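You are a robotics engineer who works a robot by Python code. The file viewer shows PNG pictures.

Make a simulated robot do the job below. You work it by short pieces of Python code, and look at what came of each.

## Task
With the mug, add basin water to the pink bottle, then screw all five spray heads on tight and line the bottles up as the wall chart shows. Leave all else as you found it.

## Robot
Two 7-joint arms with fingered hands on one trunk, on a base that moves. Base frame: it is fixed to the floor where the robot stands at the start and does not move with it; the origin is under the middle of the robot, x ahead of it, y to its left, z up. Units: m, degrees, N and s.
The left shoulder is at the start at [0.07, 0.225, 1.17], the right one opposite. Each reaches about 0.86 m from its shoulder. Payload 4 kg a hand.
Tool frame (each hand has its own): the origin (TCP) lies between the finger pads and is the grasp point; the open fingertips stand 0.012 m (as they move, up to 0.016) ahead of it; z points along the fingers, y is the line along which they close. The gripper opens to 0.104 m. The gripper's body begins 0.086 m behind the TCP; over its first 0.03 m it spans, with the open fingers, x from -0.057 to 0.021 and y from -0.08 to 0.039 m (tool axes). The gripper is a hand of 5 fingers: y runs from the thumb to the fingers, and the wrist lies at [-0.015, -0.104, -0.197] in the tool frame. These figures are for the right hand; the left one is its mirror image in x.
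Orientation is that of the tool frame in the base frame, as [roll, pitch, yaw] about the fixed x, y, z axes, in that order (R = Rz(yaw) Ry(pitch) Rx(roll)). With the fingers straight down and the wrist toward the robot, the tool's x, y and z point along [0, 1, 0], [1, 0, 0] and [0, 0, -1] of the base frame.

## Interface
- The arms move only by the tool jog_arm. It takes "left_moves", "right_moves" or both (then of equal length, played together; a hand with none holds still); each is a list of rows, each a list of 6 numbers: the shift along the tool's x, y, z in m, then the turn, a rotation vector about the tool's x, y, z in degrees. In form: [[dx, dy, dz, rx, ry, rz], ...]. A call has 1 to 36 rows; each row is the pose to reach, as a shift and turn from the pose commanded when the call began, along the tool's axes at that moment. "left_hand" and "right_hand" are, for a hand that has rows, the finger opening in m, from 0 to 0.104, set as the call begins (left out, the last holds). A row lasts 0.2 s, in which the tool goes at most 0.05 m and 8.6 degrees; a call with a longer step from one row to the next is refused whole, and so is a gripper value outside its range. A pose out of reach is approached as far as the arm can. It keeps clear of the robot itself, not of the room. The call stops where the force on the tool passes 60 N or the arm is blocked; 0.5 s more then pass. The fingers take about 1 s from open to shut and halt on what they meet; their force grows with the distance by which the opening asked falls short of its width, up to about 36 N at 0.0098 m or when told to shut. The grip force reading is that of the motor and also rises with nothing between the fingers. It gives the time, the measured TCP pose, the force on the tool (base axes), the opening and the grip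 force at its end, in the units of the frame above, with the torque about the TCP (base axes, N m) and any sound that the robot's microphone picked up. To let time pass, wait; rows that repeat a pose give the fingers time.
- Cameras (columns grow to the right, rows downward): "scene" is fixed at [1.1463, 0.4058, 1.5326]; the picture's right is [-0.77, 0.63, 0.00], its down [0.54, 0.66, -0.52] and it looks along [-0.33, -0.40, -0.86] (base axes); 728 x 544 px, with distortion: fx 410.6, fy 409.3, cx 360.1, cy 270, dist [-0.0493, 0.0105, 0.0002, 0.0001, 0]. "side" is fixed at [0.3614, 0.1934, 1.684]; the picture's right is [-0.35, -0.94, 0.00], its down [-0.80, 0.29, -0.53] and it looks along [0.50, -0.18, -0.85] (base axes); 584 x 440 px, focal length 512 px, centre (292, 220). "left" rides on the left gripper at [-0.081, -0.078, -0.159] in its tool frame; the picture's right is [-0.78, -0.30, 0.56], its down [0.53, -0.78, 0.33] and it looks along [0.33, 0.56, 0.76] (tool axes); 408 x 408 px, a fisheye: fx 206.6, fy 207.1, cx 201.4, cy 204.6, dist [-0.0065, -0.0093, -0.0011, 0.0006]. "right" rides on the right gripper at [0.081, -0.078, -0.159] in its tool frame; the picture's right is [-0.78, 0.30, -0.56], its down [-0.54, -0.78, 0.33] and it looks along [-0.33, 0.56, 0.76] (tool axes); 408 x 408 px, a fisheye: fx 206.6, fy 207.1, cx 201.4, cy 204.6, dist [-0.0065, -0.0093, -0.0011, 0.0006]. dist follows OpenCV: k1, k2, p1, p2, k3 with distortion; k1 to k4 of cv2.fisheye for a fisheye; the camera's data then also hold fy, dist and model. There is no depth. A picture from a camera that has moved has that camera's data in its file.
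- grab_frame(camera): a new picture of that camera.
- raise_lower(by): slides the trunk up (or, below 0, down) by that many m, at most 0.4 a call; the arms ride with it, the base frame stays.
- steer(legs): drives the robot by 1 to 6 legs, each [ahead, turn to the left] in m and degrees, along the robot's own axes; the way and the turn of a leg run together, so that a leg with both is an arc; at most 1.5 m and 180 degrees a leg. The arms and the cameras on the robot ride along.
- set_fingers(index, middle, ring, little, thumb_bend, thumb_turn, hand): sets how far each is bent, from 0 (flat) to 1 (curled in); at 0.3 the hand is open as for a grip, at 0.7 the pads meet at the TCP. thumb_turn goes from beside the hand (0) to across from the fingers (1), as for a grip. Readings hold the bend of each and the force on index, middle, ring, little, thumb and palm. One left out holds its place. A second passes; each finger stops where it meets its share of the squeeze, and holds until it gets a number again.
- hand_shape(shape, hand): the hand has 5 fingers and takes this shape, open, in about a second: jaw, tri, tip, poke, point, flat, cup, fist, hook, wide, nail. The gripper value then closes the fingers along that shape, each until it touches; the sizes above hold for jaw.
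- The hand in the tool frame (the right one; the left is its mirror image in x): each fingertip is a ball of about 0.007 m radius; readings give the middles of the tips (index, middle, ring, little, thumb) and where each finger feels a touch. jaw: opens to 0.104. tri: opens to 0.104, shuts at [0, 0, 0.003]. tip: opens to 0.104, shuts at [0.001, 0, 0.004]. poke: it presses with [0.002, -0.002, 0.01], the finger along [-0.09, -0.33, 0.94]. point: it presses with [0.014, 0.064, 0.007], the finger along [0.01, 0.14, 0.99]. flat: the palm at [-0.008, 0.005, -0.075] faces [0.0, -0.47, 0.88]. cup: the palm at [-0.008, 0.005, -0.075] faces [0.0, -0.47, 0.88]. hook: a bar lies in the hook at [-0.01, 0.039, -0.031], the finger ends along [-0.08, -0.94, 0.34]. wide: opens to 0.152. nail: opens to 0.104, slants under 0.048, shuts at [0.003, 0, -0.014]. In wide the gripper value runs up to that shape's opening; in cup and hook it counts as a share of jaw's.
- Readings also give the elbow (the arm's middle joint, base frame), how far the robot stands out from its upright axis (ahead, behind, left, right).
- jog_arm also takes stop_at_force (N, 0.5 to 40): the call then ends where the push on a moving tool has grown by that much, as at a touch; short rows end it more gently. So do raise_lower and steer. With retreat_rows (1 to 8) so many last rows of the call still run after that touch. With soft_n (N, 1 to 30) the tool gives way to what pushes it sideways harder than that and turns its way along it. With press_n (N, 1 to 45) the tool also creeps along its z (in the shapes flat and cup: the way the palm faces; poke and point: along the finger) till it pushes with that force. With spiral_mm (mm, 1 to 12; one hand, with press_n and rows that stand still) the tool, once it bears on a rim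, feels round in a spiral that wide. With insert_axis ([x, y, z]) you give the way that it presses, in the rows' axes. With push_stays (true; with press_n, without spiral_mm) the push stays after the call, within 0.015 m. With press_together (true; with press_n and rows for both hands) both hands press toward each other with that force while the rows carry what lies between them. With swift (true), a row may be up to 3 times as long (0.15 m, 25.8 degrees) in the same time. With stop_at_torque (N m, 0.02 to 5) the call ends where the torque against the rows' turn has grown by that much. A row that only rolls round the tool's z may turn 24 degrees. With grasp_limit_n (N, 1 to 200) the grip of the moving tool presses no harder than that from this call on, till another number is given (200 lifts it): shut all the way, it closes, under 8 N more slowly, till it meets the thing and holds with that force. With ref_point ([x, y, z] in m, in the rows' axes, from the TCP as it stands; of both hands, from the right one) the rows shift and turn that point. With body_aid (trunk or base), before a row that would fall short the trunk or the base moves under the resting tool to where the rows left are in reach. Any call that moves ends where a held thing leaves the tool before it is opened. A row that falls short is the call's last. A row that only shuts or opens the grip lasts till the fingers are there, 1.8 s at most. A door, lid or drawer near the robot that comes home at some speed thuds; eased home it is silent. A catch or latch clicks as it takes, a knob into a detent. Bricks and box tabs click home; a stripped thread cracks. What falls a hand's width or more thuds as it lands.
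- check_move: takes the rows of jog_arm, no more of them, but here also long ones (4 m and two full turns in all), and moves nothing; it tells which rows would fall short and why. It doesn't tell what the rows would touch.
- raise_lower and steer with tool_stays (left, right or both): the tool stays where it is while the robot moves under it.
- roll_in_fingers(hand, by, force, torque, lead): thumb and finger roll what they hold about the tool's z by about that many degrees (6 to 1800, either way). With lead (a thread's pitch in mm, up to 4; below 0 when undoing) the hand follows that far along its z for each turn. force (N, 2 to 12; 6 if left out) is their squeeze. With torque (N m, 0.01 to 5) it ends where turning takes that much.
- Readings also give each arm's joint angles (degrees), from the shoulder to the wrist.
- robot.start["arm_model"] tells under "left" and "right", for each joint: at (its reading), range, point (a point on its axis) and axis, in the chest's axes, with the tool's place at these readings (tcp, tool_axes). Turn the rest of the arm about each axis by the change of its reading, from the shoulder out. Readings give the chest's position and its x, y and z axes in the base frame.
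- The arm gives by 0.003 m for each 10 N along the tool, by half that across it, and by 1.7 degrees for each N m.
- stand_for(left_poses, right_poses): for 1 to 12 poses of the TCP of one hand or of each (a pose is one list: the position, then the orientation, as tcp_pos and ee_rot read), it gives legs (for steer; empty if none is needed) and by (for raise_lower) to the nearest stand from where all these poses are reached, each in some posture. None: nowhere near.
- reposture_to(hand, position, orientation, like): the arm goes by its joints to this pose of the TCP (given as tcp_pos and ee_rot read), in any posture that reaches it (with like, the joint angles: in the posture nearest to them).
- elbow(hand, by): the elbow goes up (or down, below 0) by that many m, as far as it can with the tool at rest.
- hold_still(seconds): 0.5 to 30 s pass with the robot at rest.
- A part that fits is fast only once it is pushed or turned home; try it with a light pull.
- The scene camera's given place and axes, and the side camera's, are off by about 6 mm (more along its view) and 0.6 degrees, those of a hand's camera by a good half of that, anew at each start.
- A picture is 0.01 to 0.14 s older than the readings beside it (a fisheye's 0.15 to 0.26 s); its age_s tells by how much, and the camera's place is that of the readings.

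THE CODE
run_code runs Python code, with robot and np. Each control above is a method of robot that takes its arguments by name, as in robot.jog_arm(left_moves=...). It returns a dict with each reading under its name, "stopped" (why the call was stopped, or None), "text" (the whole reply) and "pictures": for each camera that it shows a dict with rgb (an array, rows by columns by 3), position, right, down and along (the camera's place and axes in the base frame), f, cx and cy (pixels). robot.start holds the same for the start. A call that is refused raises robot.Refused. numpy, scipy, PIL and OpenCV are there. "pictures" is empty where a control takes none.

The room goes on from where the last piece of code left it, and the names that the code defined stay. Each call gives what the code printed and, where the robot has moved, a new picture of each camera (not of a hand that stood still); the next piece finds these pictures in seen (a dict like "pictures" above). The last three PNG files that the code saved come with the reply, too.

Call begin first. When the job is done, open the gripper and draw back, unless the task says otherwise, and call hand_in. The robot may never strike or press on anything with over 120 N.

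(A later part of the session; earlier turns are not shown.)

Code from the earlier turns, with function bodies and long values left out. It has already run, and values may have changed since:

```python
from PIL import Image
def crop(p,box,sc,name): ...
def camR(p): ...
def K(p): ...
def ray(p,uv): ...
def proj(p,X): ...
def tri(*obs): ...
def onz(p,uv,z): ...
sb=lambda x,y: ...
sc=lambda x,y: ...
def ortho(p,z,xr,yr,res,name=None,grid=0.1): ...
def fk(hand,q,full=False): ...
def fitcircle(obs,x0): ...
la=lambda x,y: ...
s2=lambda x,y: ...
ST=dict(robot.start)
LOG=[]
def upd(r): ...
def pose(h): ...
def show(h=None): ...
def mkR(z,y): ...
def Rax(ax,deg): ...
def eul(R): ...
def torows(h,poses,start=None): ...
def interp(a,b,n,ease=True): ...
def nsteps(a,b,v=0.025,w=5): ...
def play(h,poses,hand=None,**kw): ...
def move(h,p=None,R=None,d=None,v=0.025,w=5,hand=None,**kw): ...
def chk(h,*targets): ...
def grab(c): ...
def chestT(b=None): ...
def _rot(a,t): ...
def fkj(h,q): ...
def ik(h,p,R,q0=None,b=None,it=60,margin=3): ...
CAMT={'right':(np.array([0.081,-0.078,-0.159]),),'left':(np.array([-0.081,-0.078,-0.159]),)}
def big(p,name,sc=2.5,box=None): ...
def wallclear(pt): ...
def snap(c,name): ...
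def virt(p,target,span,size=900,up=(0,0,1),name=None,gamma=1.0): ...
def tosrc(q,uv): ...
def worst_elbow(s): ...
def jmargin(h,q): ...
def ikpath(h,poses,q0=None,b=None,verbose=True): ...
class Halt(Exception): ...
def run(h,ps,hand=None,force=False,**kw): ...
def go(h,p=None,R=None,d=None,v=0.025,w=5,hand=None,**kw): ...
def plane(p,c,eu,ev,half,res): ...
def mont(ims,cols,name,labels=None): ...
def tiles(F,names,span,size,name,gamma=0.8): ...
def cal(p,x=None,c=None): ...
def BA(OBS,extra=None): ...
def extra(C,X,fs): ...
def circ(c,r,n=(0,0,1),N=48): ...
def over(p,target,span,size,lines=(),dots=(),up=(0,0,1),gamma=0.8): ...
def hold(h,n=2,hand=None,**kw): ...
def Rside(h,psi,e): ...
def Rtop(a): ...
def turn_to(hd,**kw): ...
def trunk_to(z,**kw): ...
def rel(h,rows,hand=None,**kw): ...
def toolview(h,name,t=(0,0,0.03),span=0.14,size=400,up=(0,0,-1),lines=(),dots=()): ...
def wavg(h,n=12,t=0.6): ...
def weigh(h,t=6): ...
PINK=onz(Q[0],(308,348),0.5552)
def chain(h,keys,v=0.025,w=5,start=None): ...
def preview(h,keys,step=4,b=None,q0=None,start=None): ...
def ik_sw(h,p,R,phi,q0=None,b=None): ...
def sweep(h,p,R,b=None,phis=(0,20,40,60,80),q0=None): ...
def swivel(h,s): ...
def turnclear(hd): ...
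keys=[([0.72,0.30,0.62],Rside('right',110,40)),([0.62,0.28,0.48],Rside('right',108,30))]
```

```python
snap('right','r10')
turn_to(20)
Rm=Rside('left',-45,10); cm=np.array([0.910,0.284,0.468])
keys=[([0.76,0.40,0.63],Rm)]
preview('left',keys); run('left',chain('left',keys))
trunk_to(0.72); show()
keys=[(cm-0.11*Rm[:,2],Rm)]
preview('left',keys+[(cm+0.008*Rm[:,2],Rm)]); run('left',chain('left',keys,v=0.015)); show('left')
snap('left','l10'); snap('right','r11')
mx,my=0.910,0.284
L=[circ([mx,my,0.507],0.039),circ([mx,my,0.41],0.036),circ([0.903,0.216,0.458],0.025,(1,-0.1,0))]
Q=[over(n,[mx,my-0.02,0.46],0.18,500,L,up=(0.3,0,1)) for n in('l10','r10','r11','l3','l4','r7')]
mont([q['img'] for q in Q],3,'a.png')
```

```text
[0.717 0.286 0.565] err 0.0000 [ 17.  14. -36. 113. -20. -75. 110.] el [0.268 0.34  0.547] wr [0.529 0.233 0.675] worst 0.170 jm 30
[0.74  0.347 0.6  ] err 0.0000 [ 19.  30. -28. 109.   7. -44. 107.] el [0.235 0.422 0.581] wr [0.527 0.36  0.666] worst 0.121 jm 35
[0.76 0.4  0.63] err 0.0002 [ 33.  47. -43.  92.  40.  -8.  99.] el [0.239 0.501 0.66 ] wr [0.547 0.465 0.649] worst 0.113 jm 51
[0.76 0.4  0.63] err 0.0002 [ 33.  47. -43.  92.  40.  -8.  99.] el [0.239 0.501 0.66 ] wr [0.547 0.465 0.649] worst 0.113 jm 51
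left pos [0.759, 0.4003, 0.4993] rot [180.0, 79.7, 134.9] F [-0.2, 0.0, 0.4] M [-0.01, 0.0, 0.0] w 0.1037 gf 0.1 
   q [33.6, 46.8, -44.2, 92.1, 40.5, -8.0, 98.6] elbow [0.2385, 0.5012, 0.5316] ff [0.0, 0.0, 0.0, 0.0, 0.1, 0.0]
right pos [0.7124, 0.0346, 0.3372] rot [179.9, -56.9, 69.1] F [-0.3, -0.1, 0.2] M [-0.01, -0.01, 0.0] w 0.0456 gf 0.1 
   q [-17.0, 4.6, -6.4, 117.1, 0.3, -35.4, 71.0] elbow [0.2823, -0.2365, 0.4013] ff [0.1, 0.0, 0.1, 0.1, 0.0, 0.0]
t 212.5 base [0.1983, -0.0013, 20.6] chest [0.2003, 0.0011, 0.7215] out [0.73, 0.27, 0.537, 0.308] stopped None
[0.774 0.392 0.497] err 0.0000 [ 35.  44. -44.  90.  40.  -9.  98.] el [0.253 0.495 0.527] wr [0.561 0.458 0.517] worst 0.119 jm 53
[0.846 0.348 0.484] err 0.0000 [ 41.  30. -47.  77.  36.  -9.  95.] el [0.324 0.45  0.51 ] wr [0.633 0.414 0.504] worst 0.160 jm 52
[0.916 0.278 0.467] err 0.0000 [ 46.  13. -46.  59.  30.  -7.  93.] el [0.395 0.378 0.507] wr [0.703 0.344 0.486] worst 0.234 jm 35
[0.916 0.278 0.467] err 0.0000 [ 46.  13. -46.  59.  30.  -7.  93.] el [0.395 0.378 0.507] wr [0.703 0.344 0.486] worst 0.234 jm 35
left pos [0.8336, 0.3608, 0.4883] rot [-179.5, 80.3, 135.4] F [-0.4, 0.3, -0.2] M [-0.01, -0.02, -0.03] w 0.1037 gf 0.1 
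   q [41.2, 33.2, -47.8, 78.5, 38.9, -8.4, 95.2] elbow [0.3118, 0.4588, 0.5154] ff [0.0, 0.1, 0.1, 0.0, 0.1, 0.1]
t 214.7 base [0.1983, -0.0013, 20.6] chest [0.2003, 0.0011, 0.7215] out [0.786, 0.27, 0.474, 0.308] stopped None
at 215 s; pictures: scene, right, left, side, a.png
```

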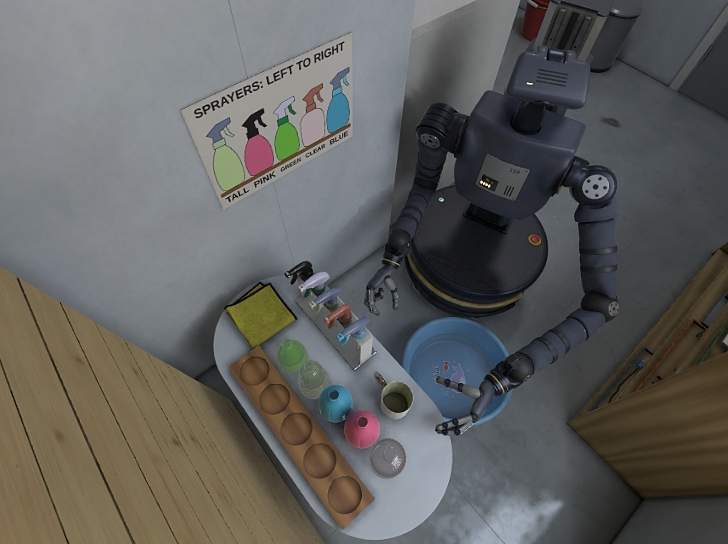

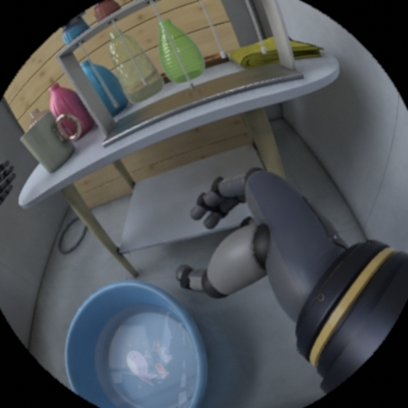

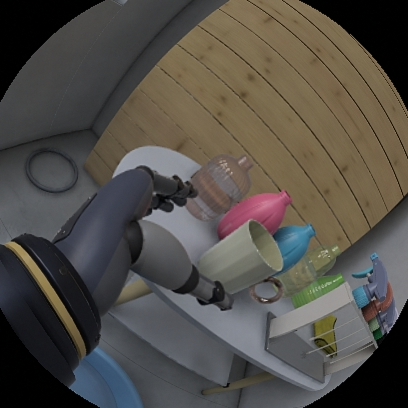

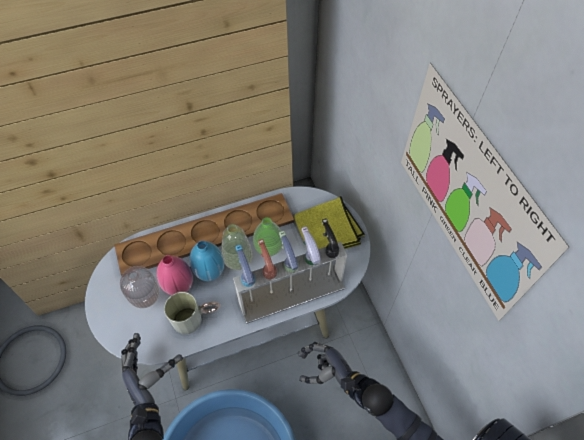

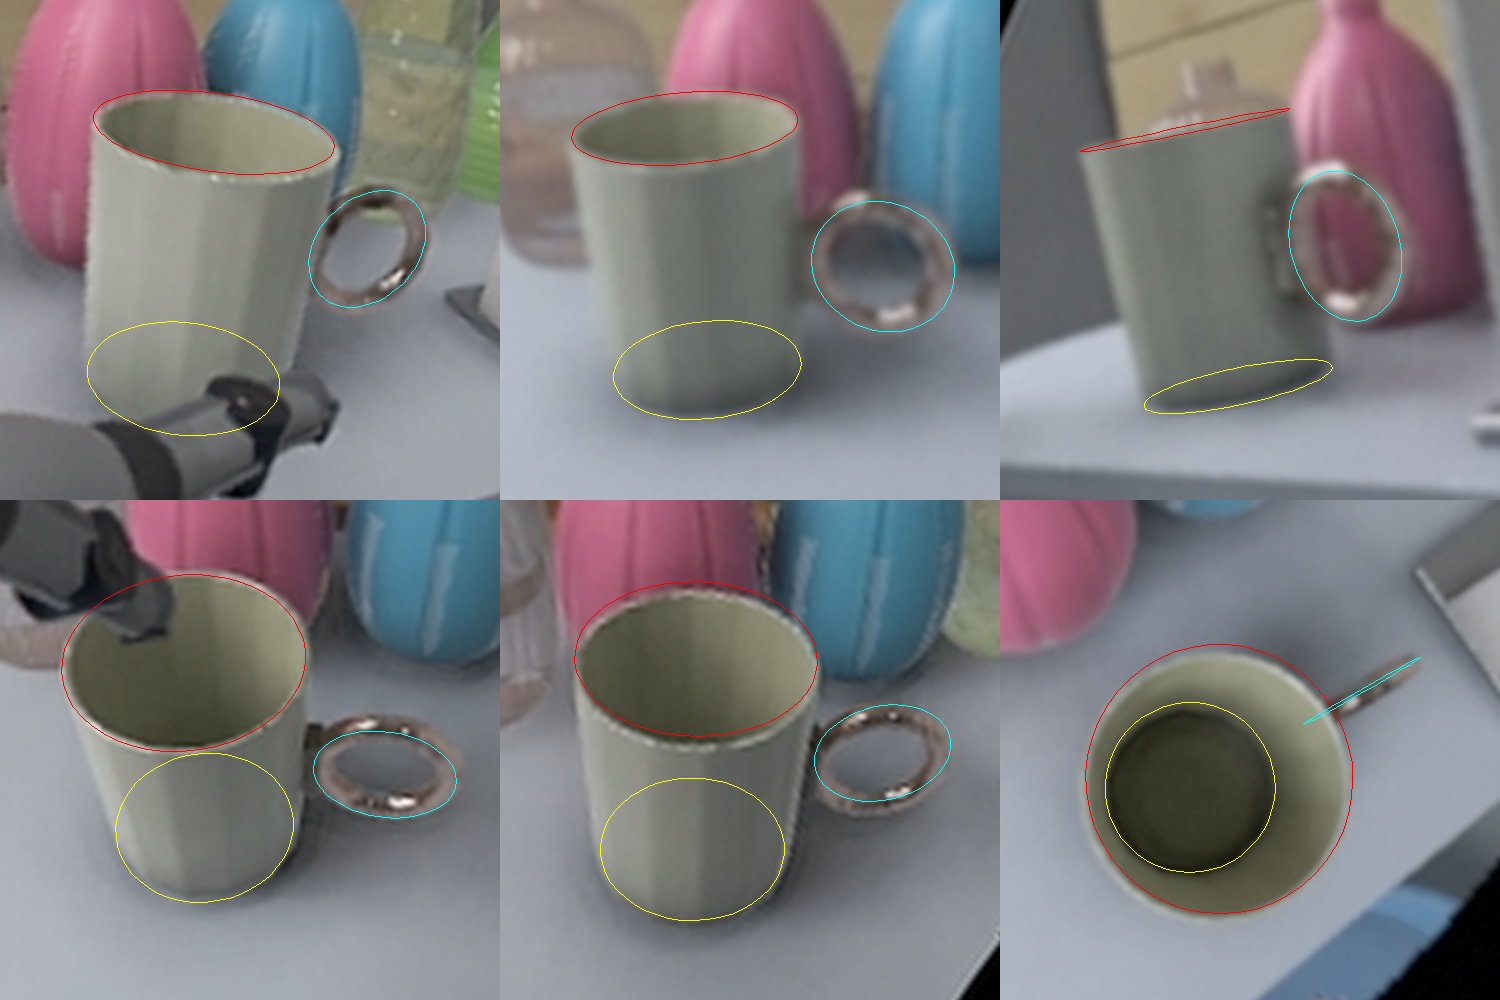

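```python
upd(robot.elbow(hand='left',by=-0.05)); show('left')
cm=np.array([0.909,0.284,0.468]); fw=np.array([Rm[0,2],Rm[1,2],0]); fw/=np.linalg.norm(fw)
go('left',cm-0.06*Rm[:,2],Rm,v=0.01)
r=go('left',cm+0.006*fw,Rm,v=0.006,stop_at_force=2.5); show('left')
snap('left','l11'); snap('side','d11'); snap('scene','s11')
L=[circ([0.909,my,0.507],0.0395),circ([0.909,my,0.41],0.036)]
pp,RR=pose('left'); T=[pp+RR@np.array(t) for t in ST['left_fingertips']]
mont([over(n,[mx,my,0.47],0.2,500,L,T,up=(0.3,0,1))['img'] for n in('l11','d11','s11')],3,'a.png')
```

```text
left pos [0.8334, 0.361, 0.488] rot [179.9, 80.3, 134.9] F [0.1, -0.3, 0.2] M [-0.01, 0.01, 0.02] w 0.1037 gf 0.0 
   q [31.7, 21.6, -24.5, 78.7, 59.7, -21.1, 55.4] elbow [0.3096, 0.4057, 0.4655] ff [0.0, 0.1, 0.1, 0.0, 0.1, 0.0]
t 216.1 base [0.1983, -0.0013, 20.6] chest [0.2001, 0.0005, 0.7201] out [0.786, 0.27, 0.412, 0.308] stopped None
left pos [0.9122, 0.2807, 0.4667] rot [179.7, 79.8, 134.7] F [0.8, 0.4, 0.6] M [0.0, 0.0, 0.01] w 0.1037 gf 0.1 
   q [40.2, 6.1, -27.9, 60.1, 52.4, -15.0, 53.2] elbow [0.3871, 0.3387, 0.4809] ff [0.0, 0.0, 0.1, 0.0, 0.1, 0.1]
t 220.6 base [0.1983, -0.0013, 20.6] chest [0.2001, 0.0005, 0.7201] out [0.831, 0.27, 0.323, 0.308] stopped None
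at 221 s; pictures: scene, left, side, a.png
```

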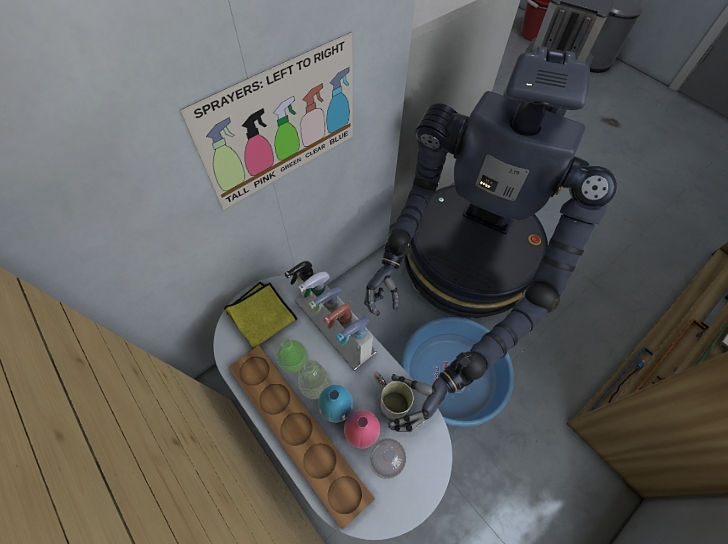

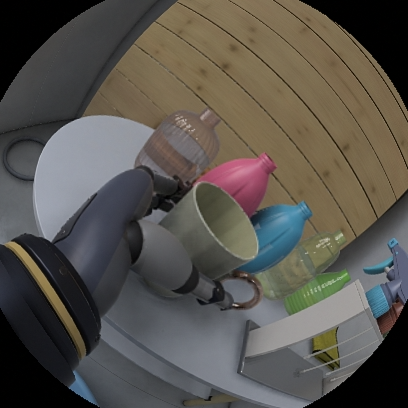

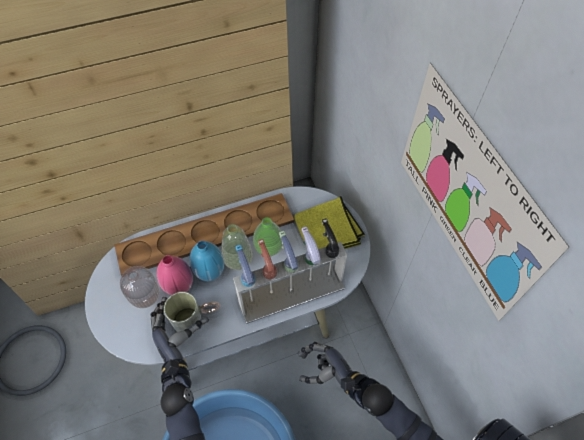

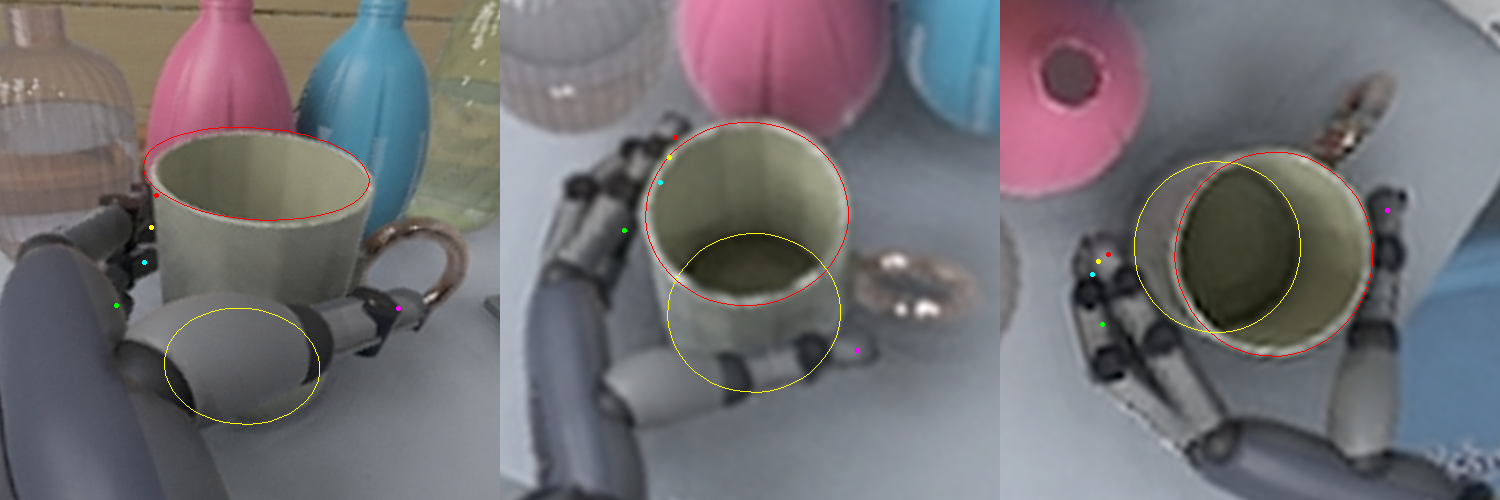

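```python
ims=[toolview('left','tmp',(-0.01,0,0),0.2,450,(-1,0,0))['img']]
r=hold('left',6,0.0,grasp_limit_n=20); show('left'); print(ST['left_fingertips'],r.get('left_touch'))
MUGHOME=pose('left'); QHOME=list(ST['left_joint angles'])
ims.append(toolview('left','tmp',(-0.01,0,0),0.2,450,(-1,0,0))['img'])
go('left',d=[0,0,0.01],v=0.002); print(weigh('left',10)); show('left'); print(ST['left_fingertips'],LOG[-1].get('left_touch'))
ims.append(toolview('left','tmp',(-0.01,0,0),0.2,450,(-1,0,0))['img'])
mont(ims,3,'a.png')
```

```text
left pos [0.9121, 0.2808, 0.4669] rot [179.1, 79.8, 134.1] F [-0.5, 0.0, 0.2] M [0.05, -0.02, -0.06] w 0.0658 gf 20.1 
   q [40.2, 6.1, -27.9, 60.2, 52.4, -15.0, 53.2] elbow [0.3871, 0.3387, 0.4809] ff [10.7, 4.7, 2.7, 1.3, 19.9, 0.1]
t 223.0 base [0.1983, -0.0013, 20.6] chest [0.2001, 0.0005, 0.7201] out [0.82, 0.27, 0.323, 0.308] stopped None
[[-0.0057, 0.0397, 0.0036], [0.0109, 0.0412, 0.0039], [0.0279, 0.0406, 0.0001], [0.0423, 0.0392, -0.0133], [-0.001, -0.0425, 0.0032]] [[-0.0061, 0.0373, -0.001], [0.0115, 0.037, 0.002], [0.0272, 0.0361, -0.0001], [0.0422, 0.0338, -0.0098], [-0.0011, -0.038, 0.0023]]
[ 0.04  0.07 -0.9 ]
left pos [0.9106, 0.2805, 0.4763] rot [179.7, 79.8, 134.7] F [0.8, 0.1, -1.4] M [-0.01, -0.03, 0.0] w 0.0643 gf 19.7 
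   q [39.8, 5.4, -25.8, 62.0, 49.0, -17.3, 55.0] elbow [0.3881, 0.3338, 0.4778] ff [10.2, 4.8, 3.3, 1.4, 20.6, 0.0]
t 234.4 base [0.1983, -0.0013, 20.6] chest [0.2002, 0.0005, 0.7201] out [0.819, 0.27, 0.318, 0.308] stopped None
[[-0.0057, 0.0397, 0.0036], [0.0109, 0.0412, 0.0039], [0.027, 0.0411, -0.0003], [0.043, 0.039, -0.0124], [0.0003, -0.0414, 0.0034]] [[-0.0054, 0.0376, -0.001], [0.0111, 0.0368, 0.0023], [0.0271, 0.0362, 0.0002], [0.0419, 0.0339, -0.0101], [0.0001, -0.0374, 0.0016]]
at 234 s; pictures: scene, left, side, a.png
```

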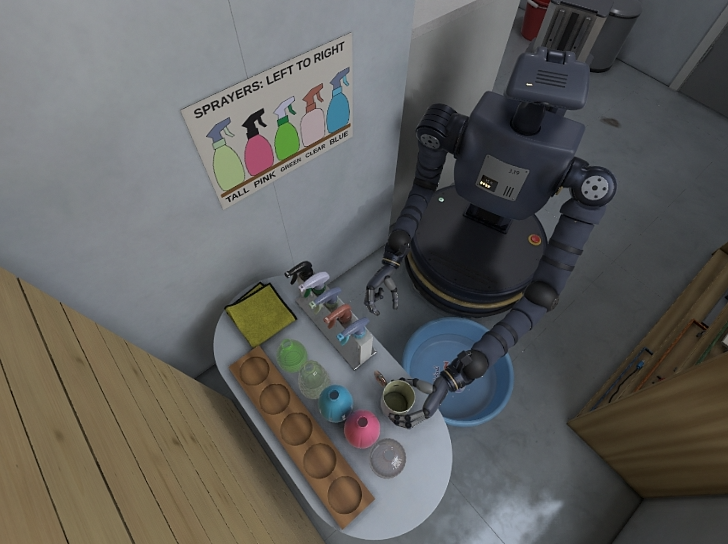

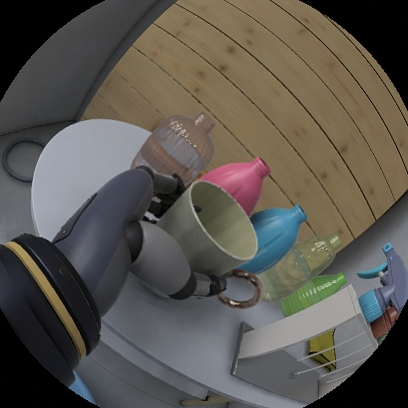

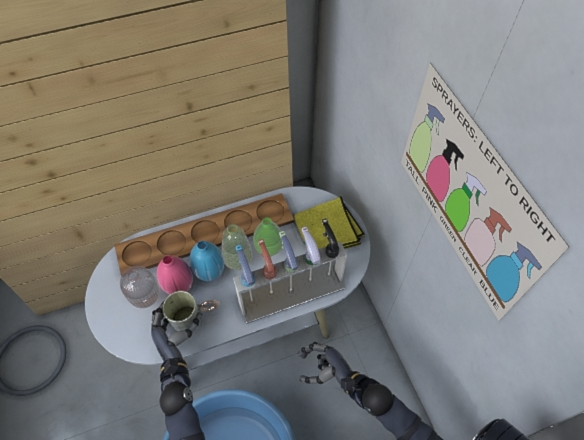

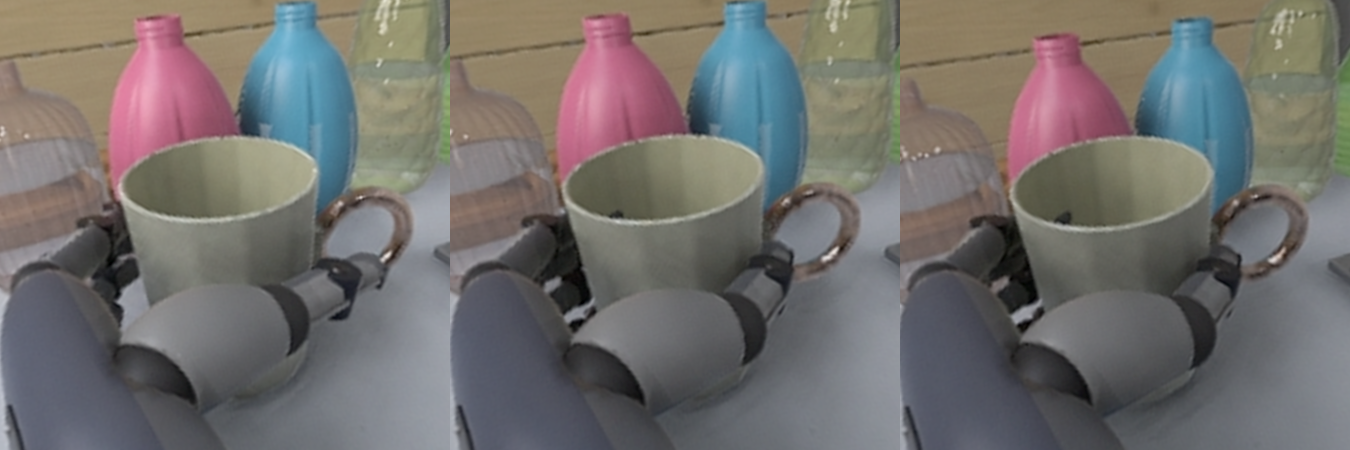

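```python
r=hold('left',4,0.0,grasp_limit_n=15)
go('left',d=[0,0,0.015],v=0.003); print(weigh('left',10)); show('left'); print(ST['left_fingertips'],LOG[-1].get('left_touch'))
snap('left','l12'); snap('side','d12'); snap('scene','s12'); snap('right','r12')
pp,RR=pose('left')
cr=np.array([0.909,0.284,0.507])+pp-MUGHOME[0]
L=[circ(cr,0.0395),circ(cr-[0,0,0.097],0.036)]
Q=[over(n,cr-[0,0,0.03],0.16,600,L,up=(0.3,0,1)) for n in('l12','d12','s12','r12')]
mont([q['img'] for q in Q],2,'a.png')
```

```text
[ 0.    0.06 -0.83]
left pos [0.9118, 0.2801, 0.4922] rot [179.7, 79.8, 134.7] F [0.5, 0.5, 0.2] M [0.0, 0.06, -0.01] w 0.0664 gf 15.5 
   q [39.8, 4.6, -23.5, 64.2, 45.3, -20.2, 57.1] elbow [0.3906, 0.3295, 0.4749] ff [6.6, 3.8, 2.7, 2.0, 15.9, 0.0]
t 247.0 base [0.1983, -0.0013, 20.6] chest [0.2002, 0.0005, 0.7201] out [0.819, 0.27, 0.312, 0.308] stopped None
[[-0.0057, 0.0397, 0.0036], [0.0109, 0.0412, 0.0039], [0.0271, 0.041, 0.0], [0.0431, 0.0389, -0.0123], [0.0003, -0.0414, 0.0034]] [[-0.0054, 0.037, -0.0018], [0.0106, 0.0369, 0.0021], [0.027, 0.0356, 0.0], [0.0422, 0.0335, -0.0097], [0.0005, -0.0379, 0.0016]]
at 247 s; pictures: scene, left, side, a.png
```

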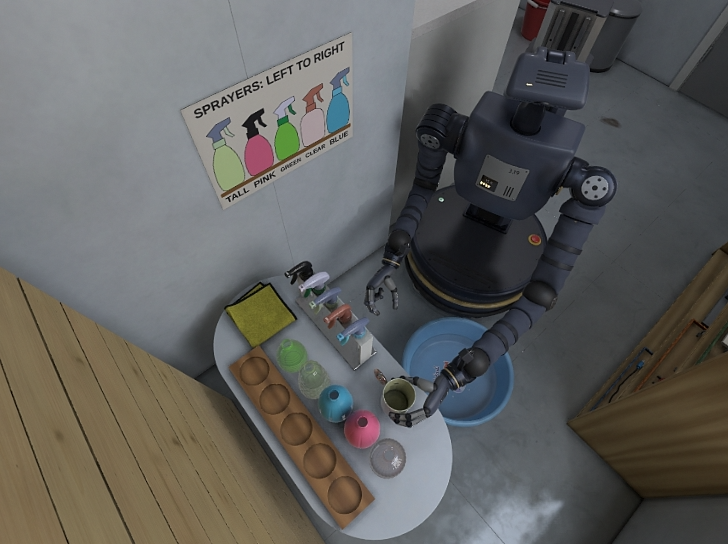

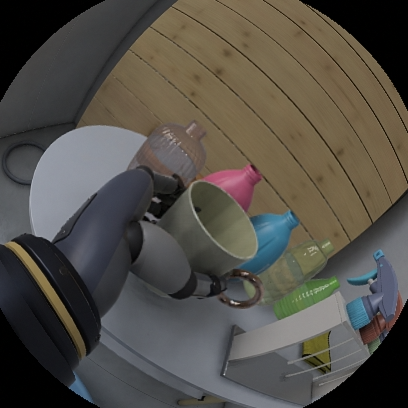

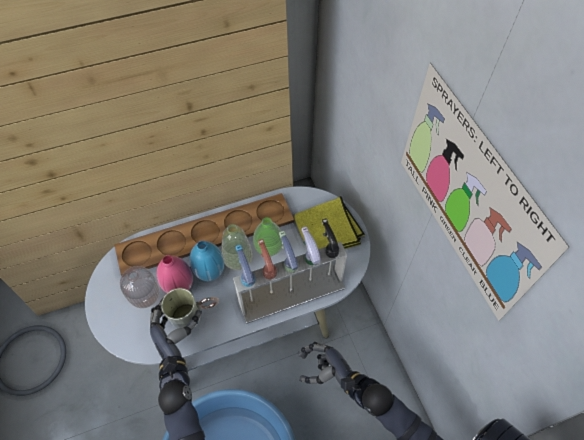

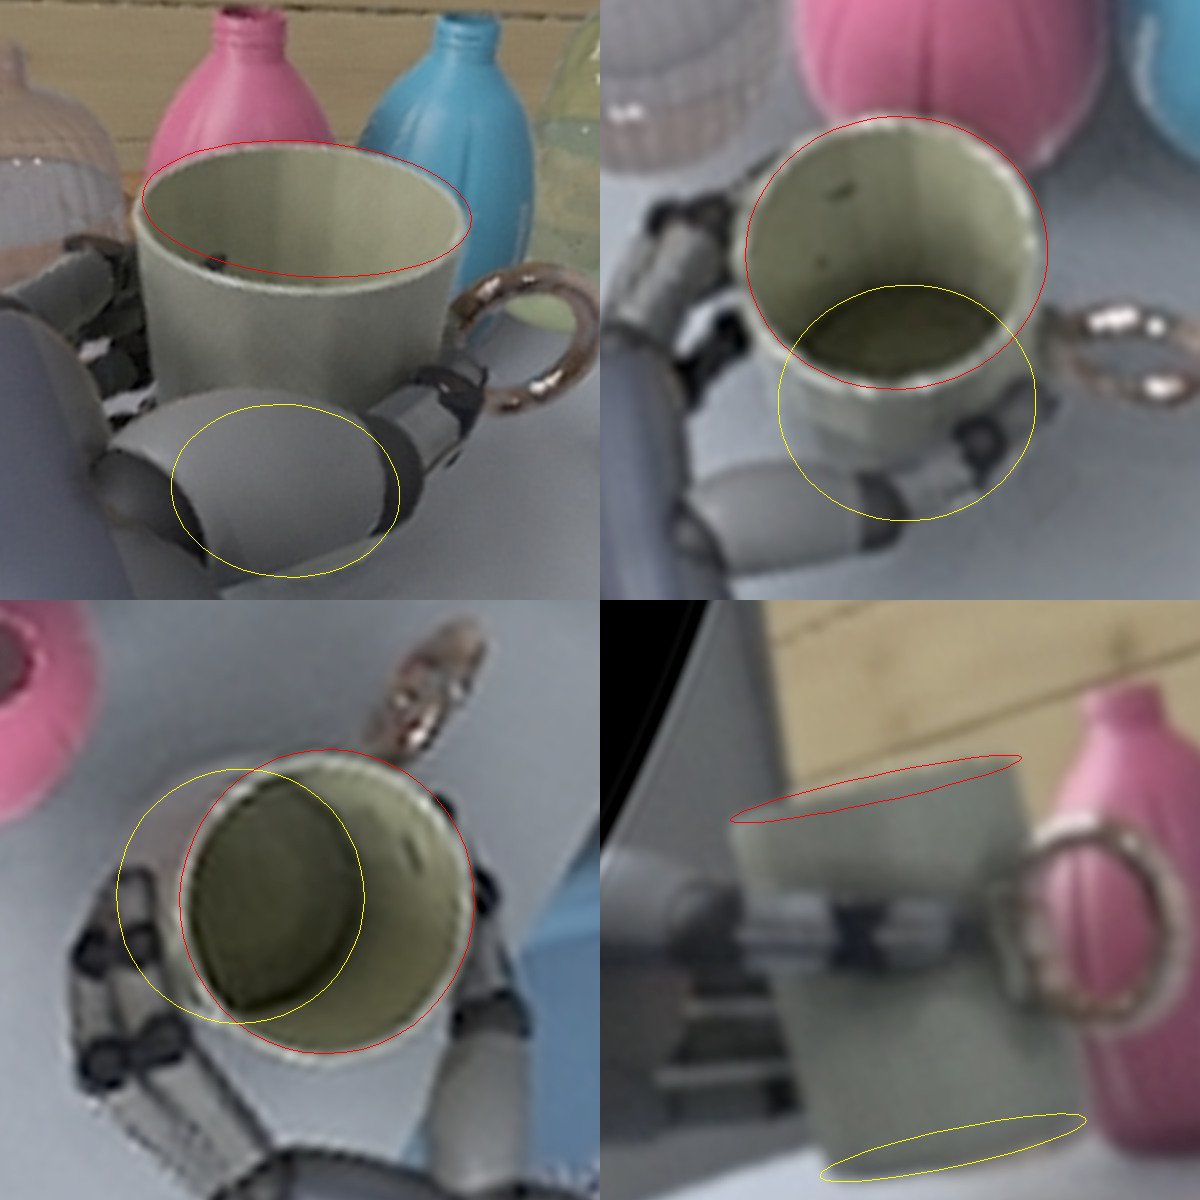

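```python
keys=[(pose('left')[0]+[-0.06,0.02,0.0],Rm),([0.70,0.29,0.45],Rside('left',-45,10))]
preview('left',keys); run('left',chain('left',keys,v=0.015)); 
trunk_to(0.85); turnclear(50); turn_to(50); show()
keys=[([0.74,0.30,0.64],Rside('right',110,45)),([0.9,0.30,0.67],Rtop(25)),([PINK[0],PINK[1],0.62],Rtop(32))]
preview('right',keys);
```

```text
[0.894 0.286 0.492] err 0.0000 [ 37.   6. -22.  69.  44. -22.  59.] el [0.374 0.335 0.467] wr [0.681 0.351 0.512] worst 0.204 jm 29
[0.816 0.298 0.482] err 0.0000 [ 23.  12. -18.  88.  41. -27.  62.] el [0.301 0.344 0.43 ] wr [0.603 0.363 0.502] worst 0.156 jm 34
[0.715 0.291 0.454] err 0.0000 [  5.  18. -15. 106.  40. -25.  63.] el [0.198 0.342 0.407] wr [0.502 0.356 0.474] worst 0.127 jm 38
[0.7  0.29 0.45] err 0.0000 [  3.  19. -14. 108.  41. -25.  63.] el [0.183 0.343 0.407] wr [0.487 0.355 0.469] worst 0.124 jm 36
left elbow [0.009 0.3   0.541] min clear 0.305
left wrist [0.274 0.451 0.601] min clear 0.209
left tcp [0.492 0.497 0.581] min clear 0.192
left cam [0.334 0.461 0.69 ] min clear 0.199
right elbow [ 0.385 -0.166  0.529] min clear 0.113
right wrist [0.55  0.095 0.563] min clear 0.230
right tcp [0.628 0.281 0.468] min clear 0.354
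right cam [0.565 0.184 0.624] min clear 0.301
left pos [0.4902, 0.498, 0.5809] rot [-180.0, 79.8, 164.7] F [0.6, 0.3, 0.0] M [0.02, 0.01, -0.02] w 0.0664 gf 14.9 
   q [3.2, 20.9, -16.2, 108.3, 37.9, -23.4, 68.0] elbow [0.01, 0.2988, 0.5422] ff [6.5, 3.8, 2.6, 1.8, 15.6, 0.0]
right pos [0.6272, 0.2836, 0.4674] rot [179.8, -57.0, 98.8] F [0.5, 0.5, -0.3] M [0.0, 0.01, 0.01] w 0.0456 gf 0.1 
   q [-17.1, 4.6, -6.3, 117.6, 0.4, -35.8, 70.9] elbow [0.386, -0.1603, 0.5298] ff [0.0, 0.0, 0.0, 0.0, 0.1, 0.1]
t 254.6 base [0.2018, 0.0028, 50.5] chest [0.1983, 0.001, 0.8493] out [0.623, 0.27, 0.407, 0.308] stopped None
[0.635 0.285 0.48 ] err 0.0000 [-15.   7.  -6. 119.   2. -39.  71.] el [ 0.4   -0.164  0.528] wr [0.56  0.098 0.577] worst 0.107 jm 25
[0.692 0.293 0.566] err 0.0000 [  1.  19.  -4. 123.  17. -62.  68.] el [ 0.513 -0.138  0.537] wr [0.632 0.11  0.68 ] worst 0.122 jm 20
[0.74 0.3  0.64] err 0.0000 [ 18.  27.  -3. 119.  31. -76.  65.] el [ 0.601 -0.101  0.575] wr [0.693 0.123 0.769] worst 0.134 jm 24
[0.8   0.3   0.651] err 0.0000 [ 33.  33. -10. 107.  31. -87.  57.] el [ 0.659 -0.069  0.626] wr [0.741 0.162 0.817] worst 0.172 jm 28
[0.876 0.3   0.666] err 0.0000 [ 53.  33. -23.  87.  27. -93.  42.] el [ 0.7   -0.022  0.694] wr [0.796 0.222 0.859] worst 0.236 jm 21
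[0.934 0.295 0.655] err 0.0000 [ 59.  33. -27.  73.  26. -87.  31.] el [ 0.709 -0.009  0.718] wr [0.848 0.234 0.853] worst 0.261 jm 27
[1.018 0.283 0.62 ] err 0.0000 [ 66.  32. -27.  46.  31. -70.  13.] el [0.714 0.01  0.747] wr [0.937 0.215 0.817] worst 0.295 jm 44
[1.018 0.283 0.62 ] err 0.0000 [ 66.  32. -27.  46.  31. -70.  13.] el [0.714 0.01  0.747] wr [0.937 0.215 0.817] worst 0.295 jm 44
at 255 s; pictures: scene, right, left, side
```

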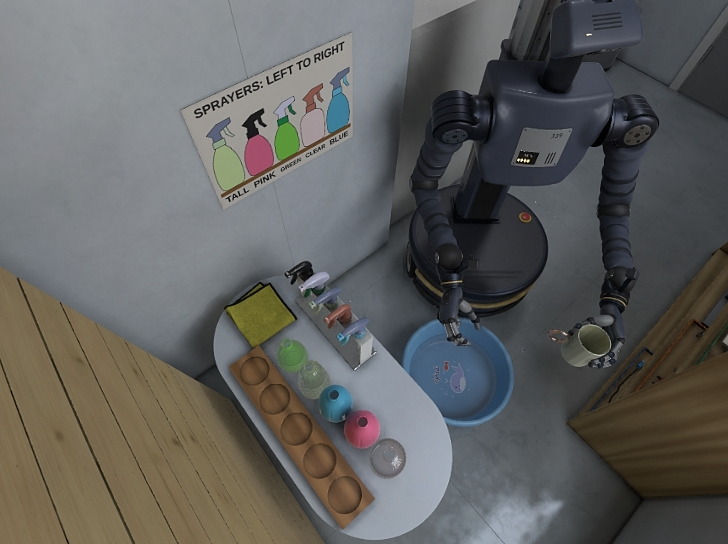

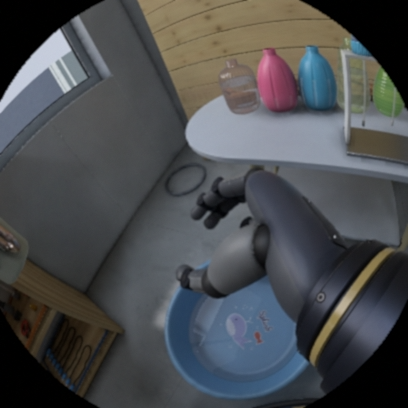

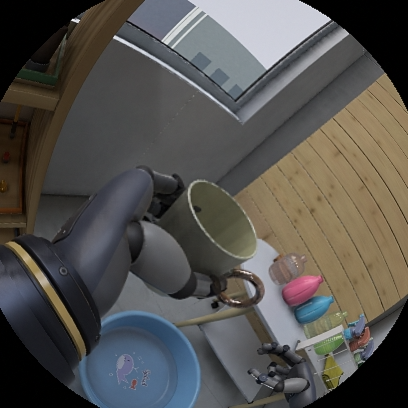

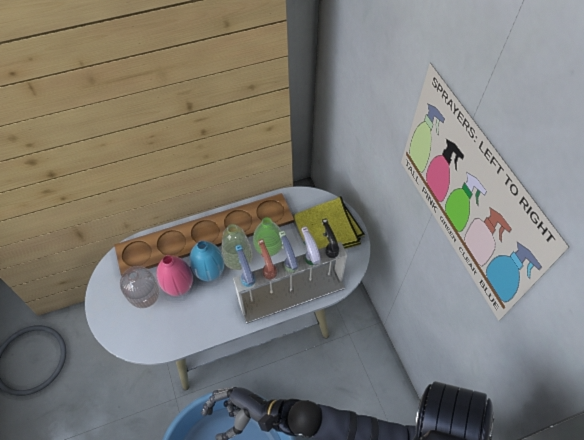

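```python
snap('right','r13'); snap('scene','s13'); snap('side','d13')
run('right',chain('right',keys)); show('right')
go('right',[PINK[0],PINK[1],0.585],Rtop(32),v=0.012,hand=0.046)
snap('right','r14')
Q=[over(n,PINK,0.06,400,[circ(PINK,0.0135),circ(PINK,0.0105)],up=(0.3,0,1)) for n in('r14','s13','d13')]
mont([q['img'] for q in Q],3,'a.png')
prof=[(0.0,0.028),(0.02,0.038),(0.04,0.0435),(0.06,0.0445),(0.08,0.042),(0.1,0.035),(0.12,0.023),(0.131,0.0135),(0.145,0.0135)]
L=[circ([PINK[0],PINK[1],0.41+z],r) for z,r in prof]
Image.fromarray(over('r13',[1.02,0.24,0.48],0.4,(1400,700),L)['img']).save('b.png')
```

```text
right pos [1.0183, 0.2829, 0.6209] rot [-179.6, 0.4, 122.0] F [0.0, 0.5, 0.0] M [-0.02, 0.0, 0.0] w 0.0456 gf 0.1 
   q [66.1, 31.9, -28.3, 46.1, 31.5, -69.8, 13.7] elbow [0.714, 0.0066, 0.7487] ff [0.1, 0.1, 0.1, 0.0, 0.0, 0.0]
t 260.1 base [0.2017, 0.0028, 50.4] chest [0.1983, 0.0011, 0.8498] out [0.803, 0.27, 0.407, 0.513] stopped None
at 261 s; pictures: scene, right, side, a.png, b.png
```

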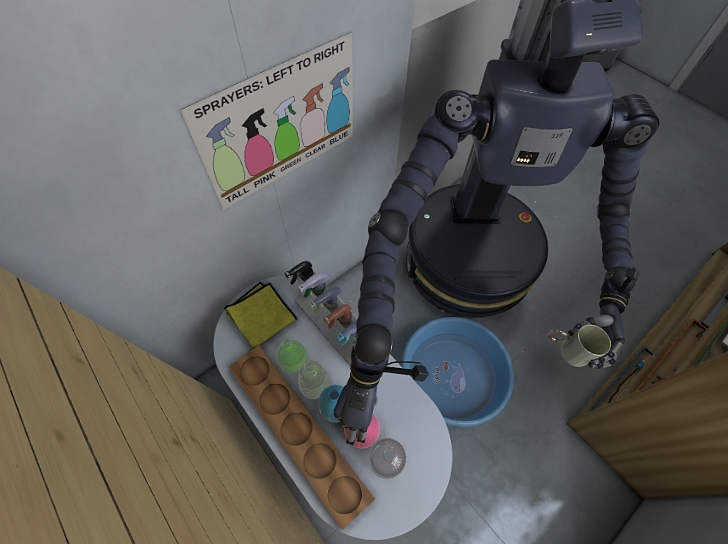

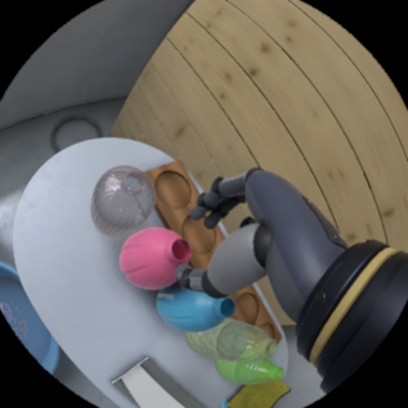

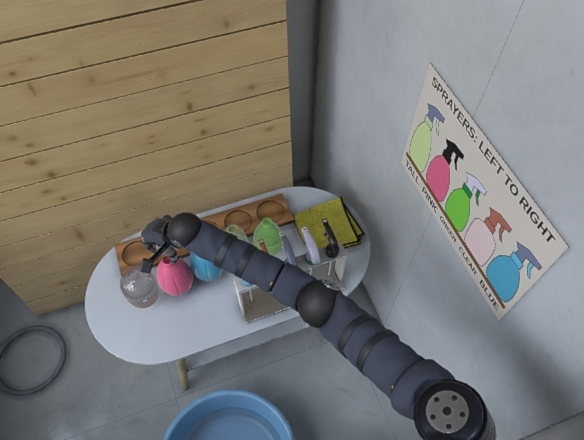

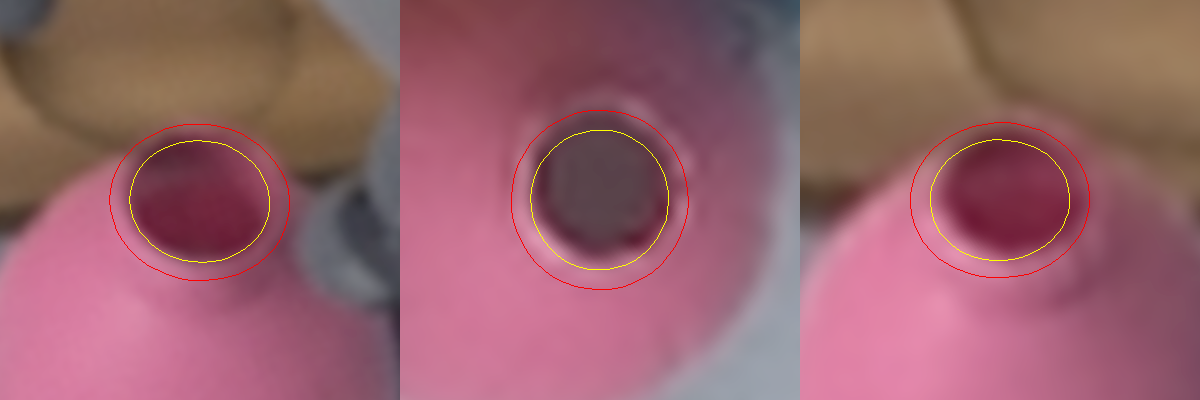

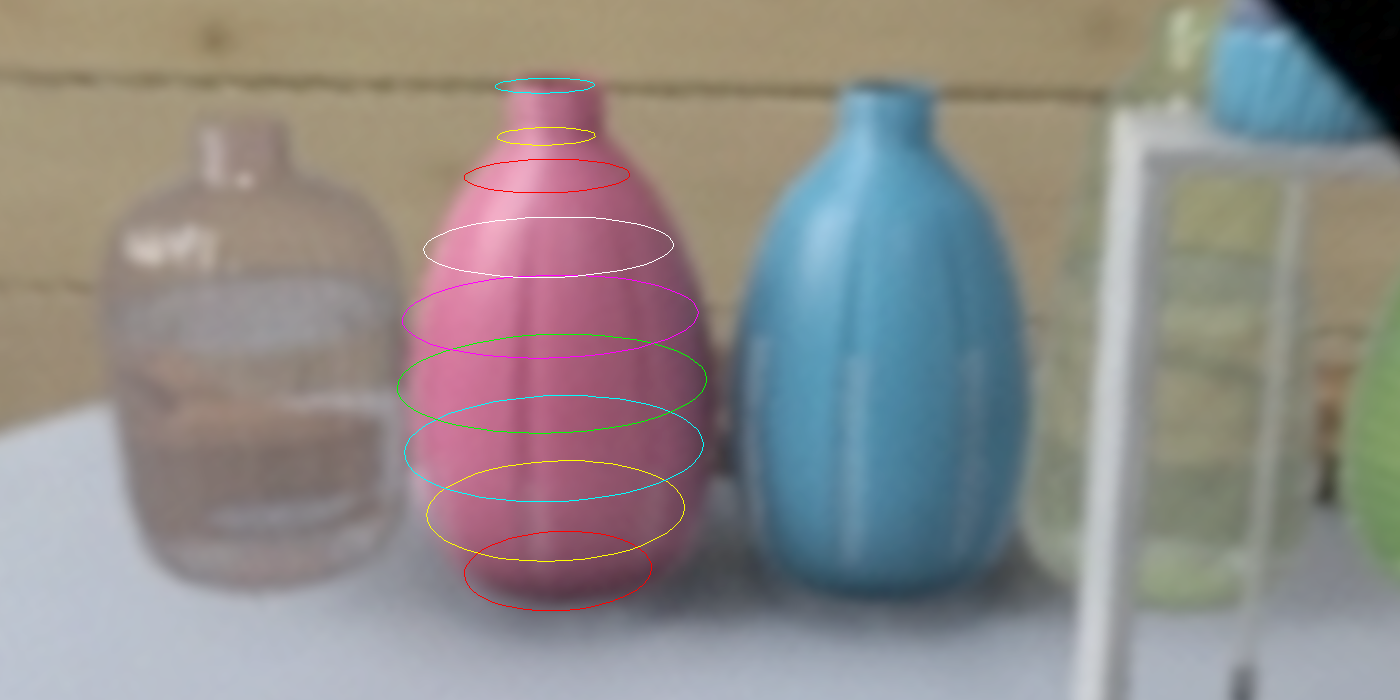

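```python
PINK=np.array([1.019,0.2818,0.5552])
def neck_grab(m,a,lim=12):
    R=Rtop(a)
    go('right',[m[0],m[1],m[2]+0.012],R,v=0.008,hand=0.046)
    r=go('right',[m[0],m[1],m[2]-0.0062],R,v=0.004,stop_at_force=2.5)
    if r['stopped']: show('right'); raise Halt('touch')
    hold('right',5,0.0,grasp_limit_n=4); r=hold('right',3,0.0,grasp_limit_n=lim)
    print('grip',ST['right_gripper_width'],ST['right_finger forces'],r.get('right_touch'))
    rel('right',[[0,0,-0.0012*(i+1),0,0,0] for i in range(7)])
    f=weigh('right',4); print('load',f,ST['right_gripper_width'],ST['right_tcp_pos']); return f
def setdown(h,W,maxd=0.015,step=0.001):
    for i in range(int(maxd/step)):
        d=pose(h)[1].T@np.array([0,0,-step]); rel(h,[np.r_[d,0,0,0]]); f=weigh(h,1.0)
        if f[2]>-0.25*W: print('down after',i+1,f,ST[h+'_tcp_pos']); return True
    print('no touch',f); return False
f=neck_grab(PINK,32)
assert -2.7<f[2]<-2.1
z=pose('right')[0][2]
run('right',chain('right',[([0.965,0.2818,z],Rtop(32)),([0.905,0.305,z],Rtop(32))],v=0.006,w=2))
print(weigh('right',3)); show('right')
Image.fromarray(toolview('right','tmp')['img']).save('a.png')
```

```text
grip 0.0178 [3.2, 5.8, 0.0, 0.0, 7.4, 0.1] [[0.0053, 0.008, 0.0045], [-0.006, 0.0092, 0.0101], None, None, [0.0002, -0.0159, 0.0031]]
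load [ 0.01 -0.09 -2.48] 0.0149 [1.0169, 0.2806, 0.5555]
[ 0.04  0.06 -2.29]
right pos [0.9061, 0.3049, 0.5566] rot [-179.9, -0.1, 122.3] F [0.1, -0.3, -2.2] M [0.02, 0.01, -0.02] w 0.014 gf 12.1 
   q [48.2, 33.4, -30.2, 75.1, 26.4, -76.3, 33.2] elbow [0.6929, -0.032, 0.6751] ff [4.5, 6.2, 0.1, 0.0, 10.6, 0.1]
t 280.2 base [0.2018, 0.0028, 50.4] chest [0.1986, 0.0012, 0.8491] out [0.736, 0.27, 0.407, 0.475] stopped None
at 280 s; pictures: scene, right, side, a.png
```

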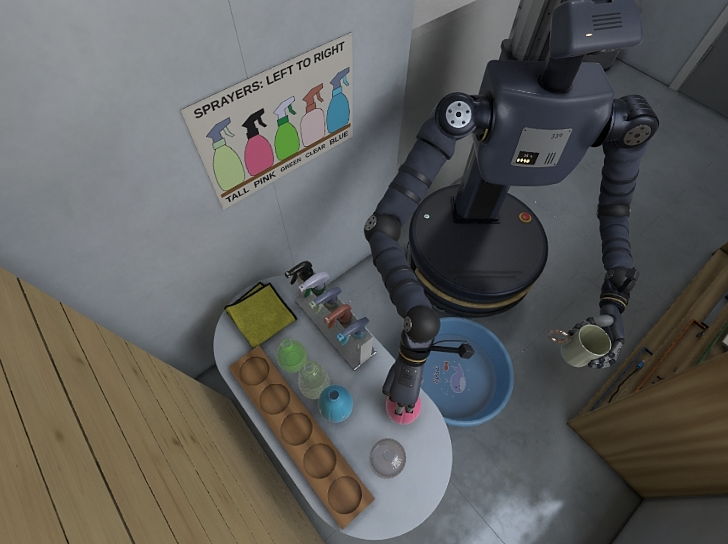

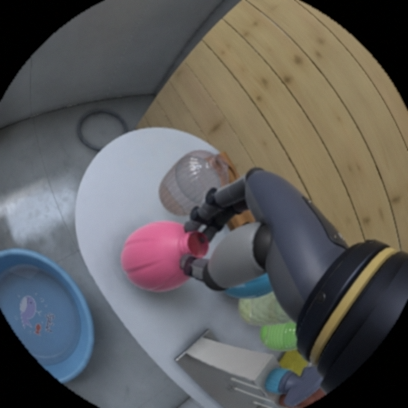

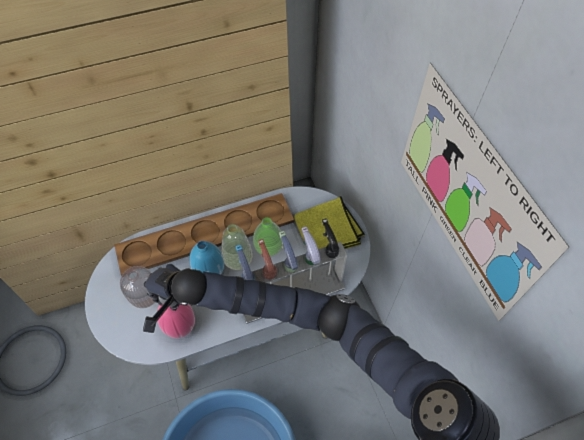

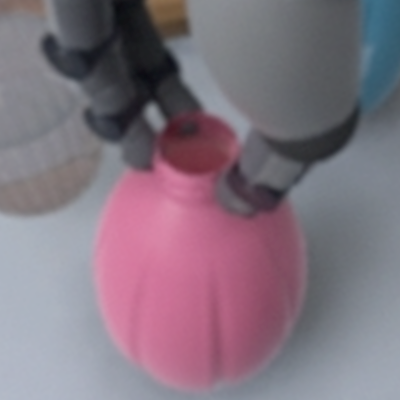

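```python
run('right',chain('right',[([0.90,0.343,z],Rtop(32))],v=0.006,w=2))
setdown('right',2.4)
hold('right',3,0.046); go('right',d=[0,0,0.03],v=0.008); snap('right','r15'); go('right',d=[0,0,0.05],v=0.015)
keys=[([0.80,0.26,0.62],Rside('right',75,45))]
preview('right',keys); run('right',chain('right',keys))
snap('scene','s15'); snap('side','d15'); snap('right','r16')
S=np.array([0.90,0.343,0.5555])
Q=[over(n,S,0.06,350,[circ(S,0.0135),circ(S,0.0105)],up=(0.3,0,1)) for n in('r15','s15','d15','r16')]
mont([q['img'] for q in Q],4,'a.png'); show('right')
```

```text
down after 7 [ 0.2  -0.18  0.32] [0.8994, 0.3437, 0.5509]
[0.894 0.34  0.63 ] err 0.0000 [ 57.  30. -31.  74.  25. -84.  36.] el [0.697 0.006 0.704] wr [0.812 0.268 0.825] worst 0.286 jm 30
[0.864 0.314 0.627] err 0.0000 [ 43.  33. -23.  93.  21. -85.  58.] el [ 0.682 -0.044  0.659] wr [0.768 0.217 0.804] worst 0.228 jm 29
[0.826 0.282 0.623] err 0.0000 [ 27.  33. -15. 111.  10. -86.  83.] el [ 0.642 -0.089  0.608] wr [0.706 0.167 0.772] worst 0.178 jm 29
[0.8  0.26 0.62] err 0.0000 [ 17.  28. -11. 121.  -1. -86.  98.] el [ 0.6   -0.108  0.575] wr [0.66  0.142 0.749] worst 0.157 jm 23
[0.8  0.26 0.62] err 0.0000 [ 17.  28. -11. 121.  -1. -86.  98.] el [ 0.6   -0.108  0.575] wr [0.66  0.142 0.749] worst 0.157 jm 23
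right pos [0.7999, 0.2583, 0.6206] rot [179.7, -45.1, 75.2] F [-0.5, -0.3, 0.5] M [-0.04, 0.02, -0.02] w 0.0456 gf 0.1 
   q [16.3, 27.4, -10.7, 121.0, -2.2, -85.4, 97.0] elbow [0.598, -0.1087, 0.5753] ff [0.1, 0.0, 0.1, 0.0, 0.0, 0.0]
t 299.7 base [0.2018, 0.0028, 50.4] chest [0.2002, 0.0003, 0.8526] out [0.623, 0.27, 0.408, 0.446] stopped None
at 300 s; pictures: scene, right, side, a.png
```

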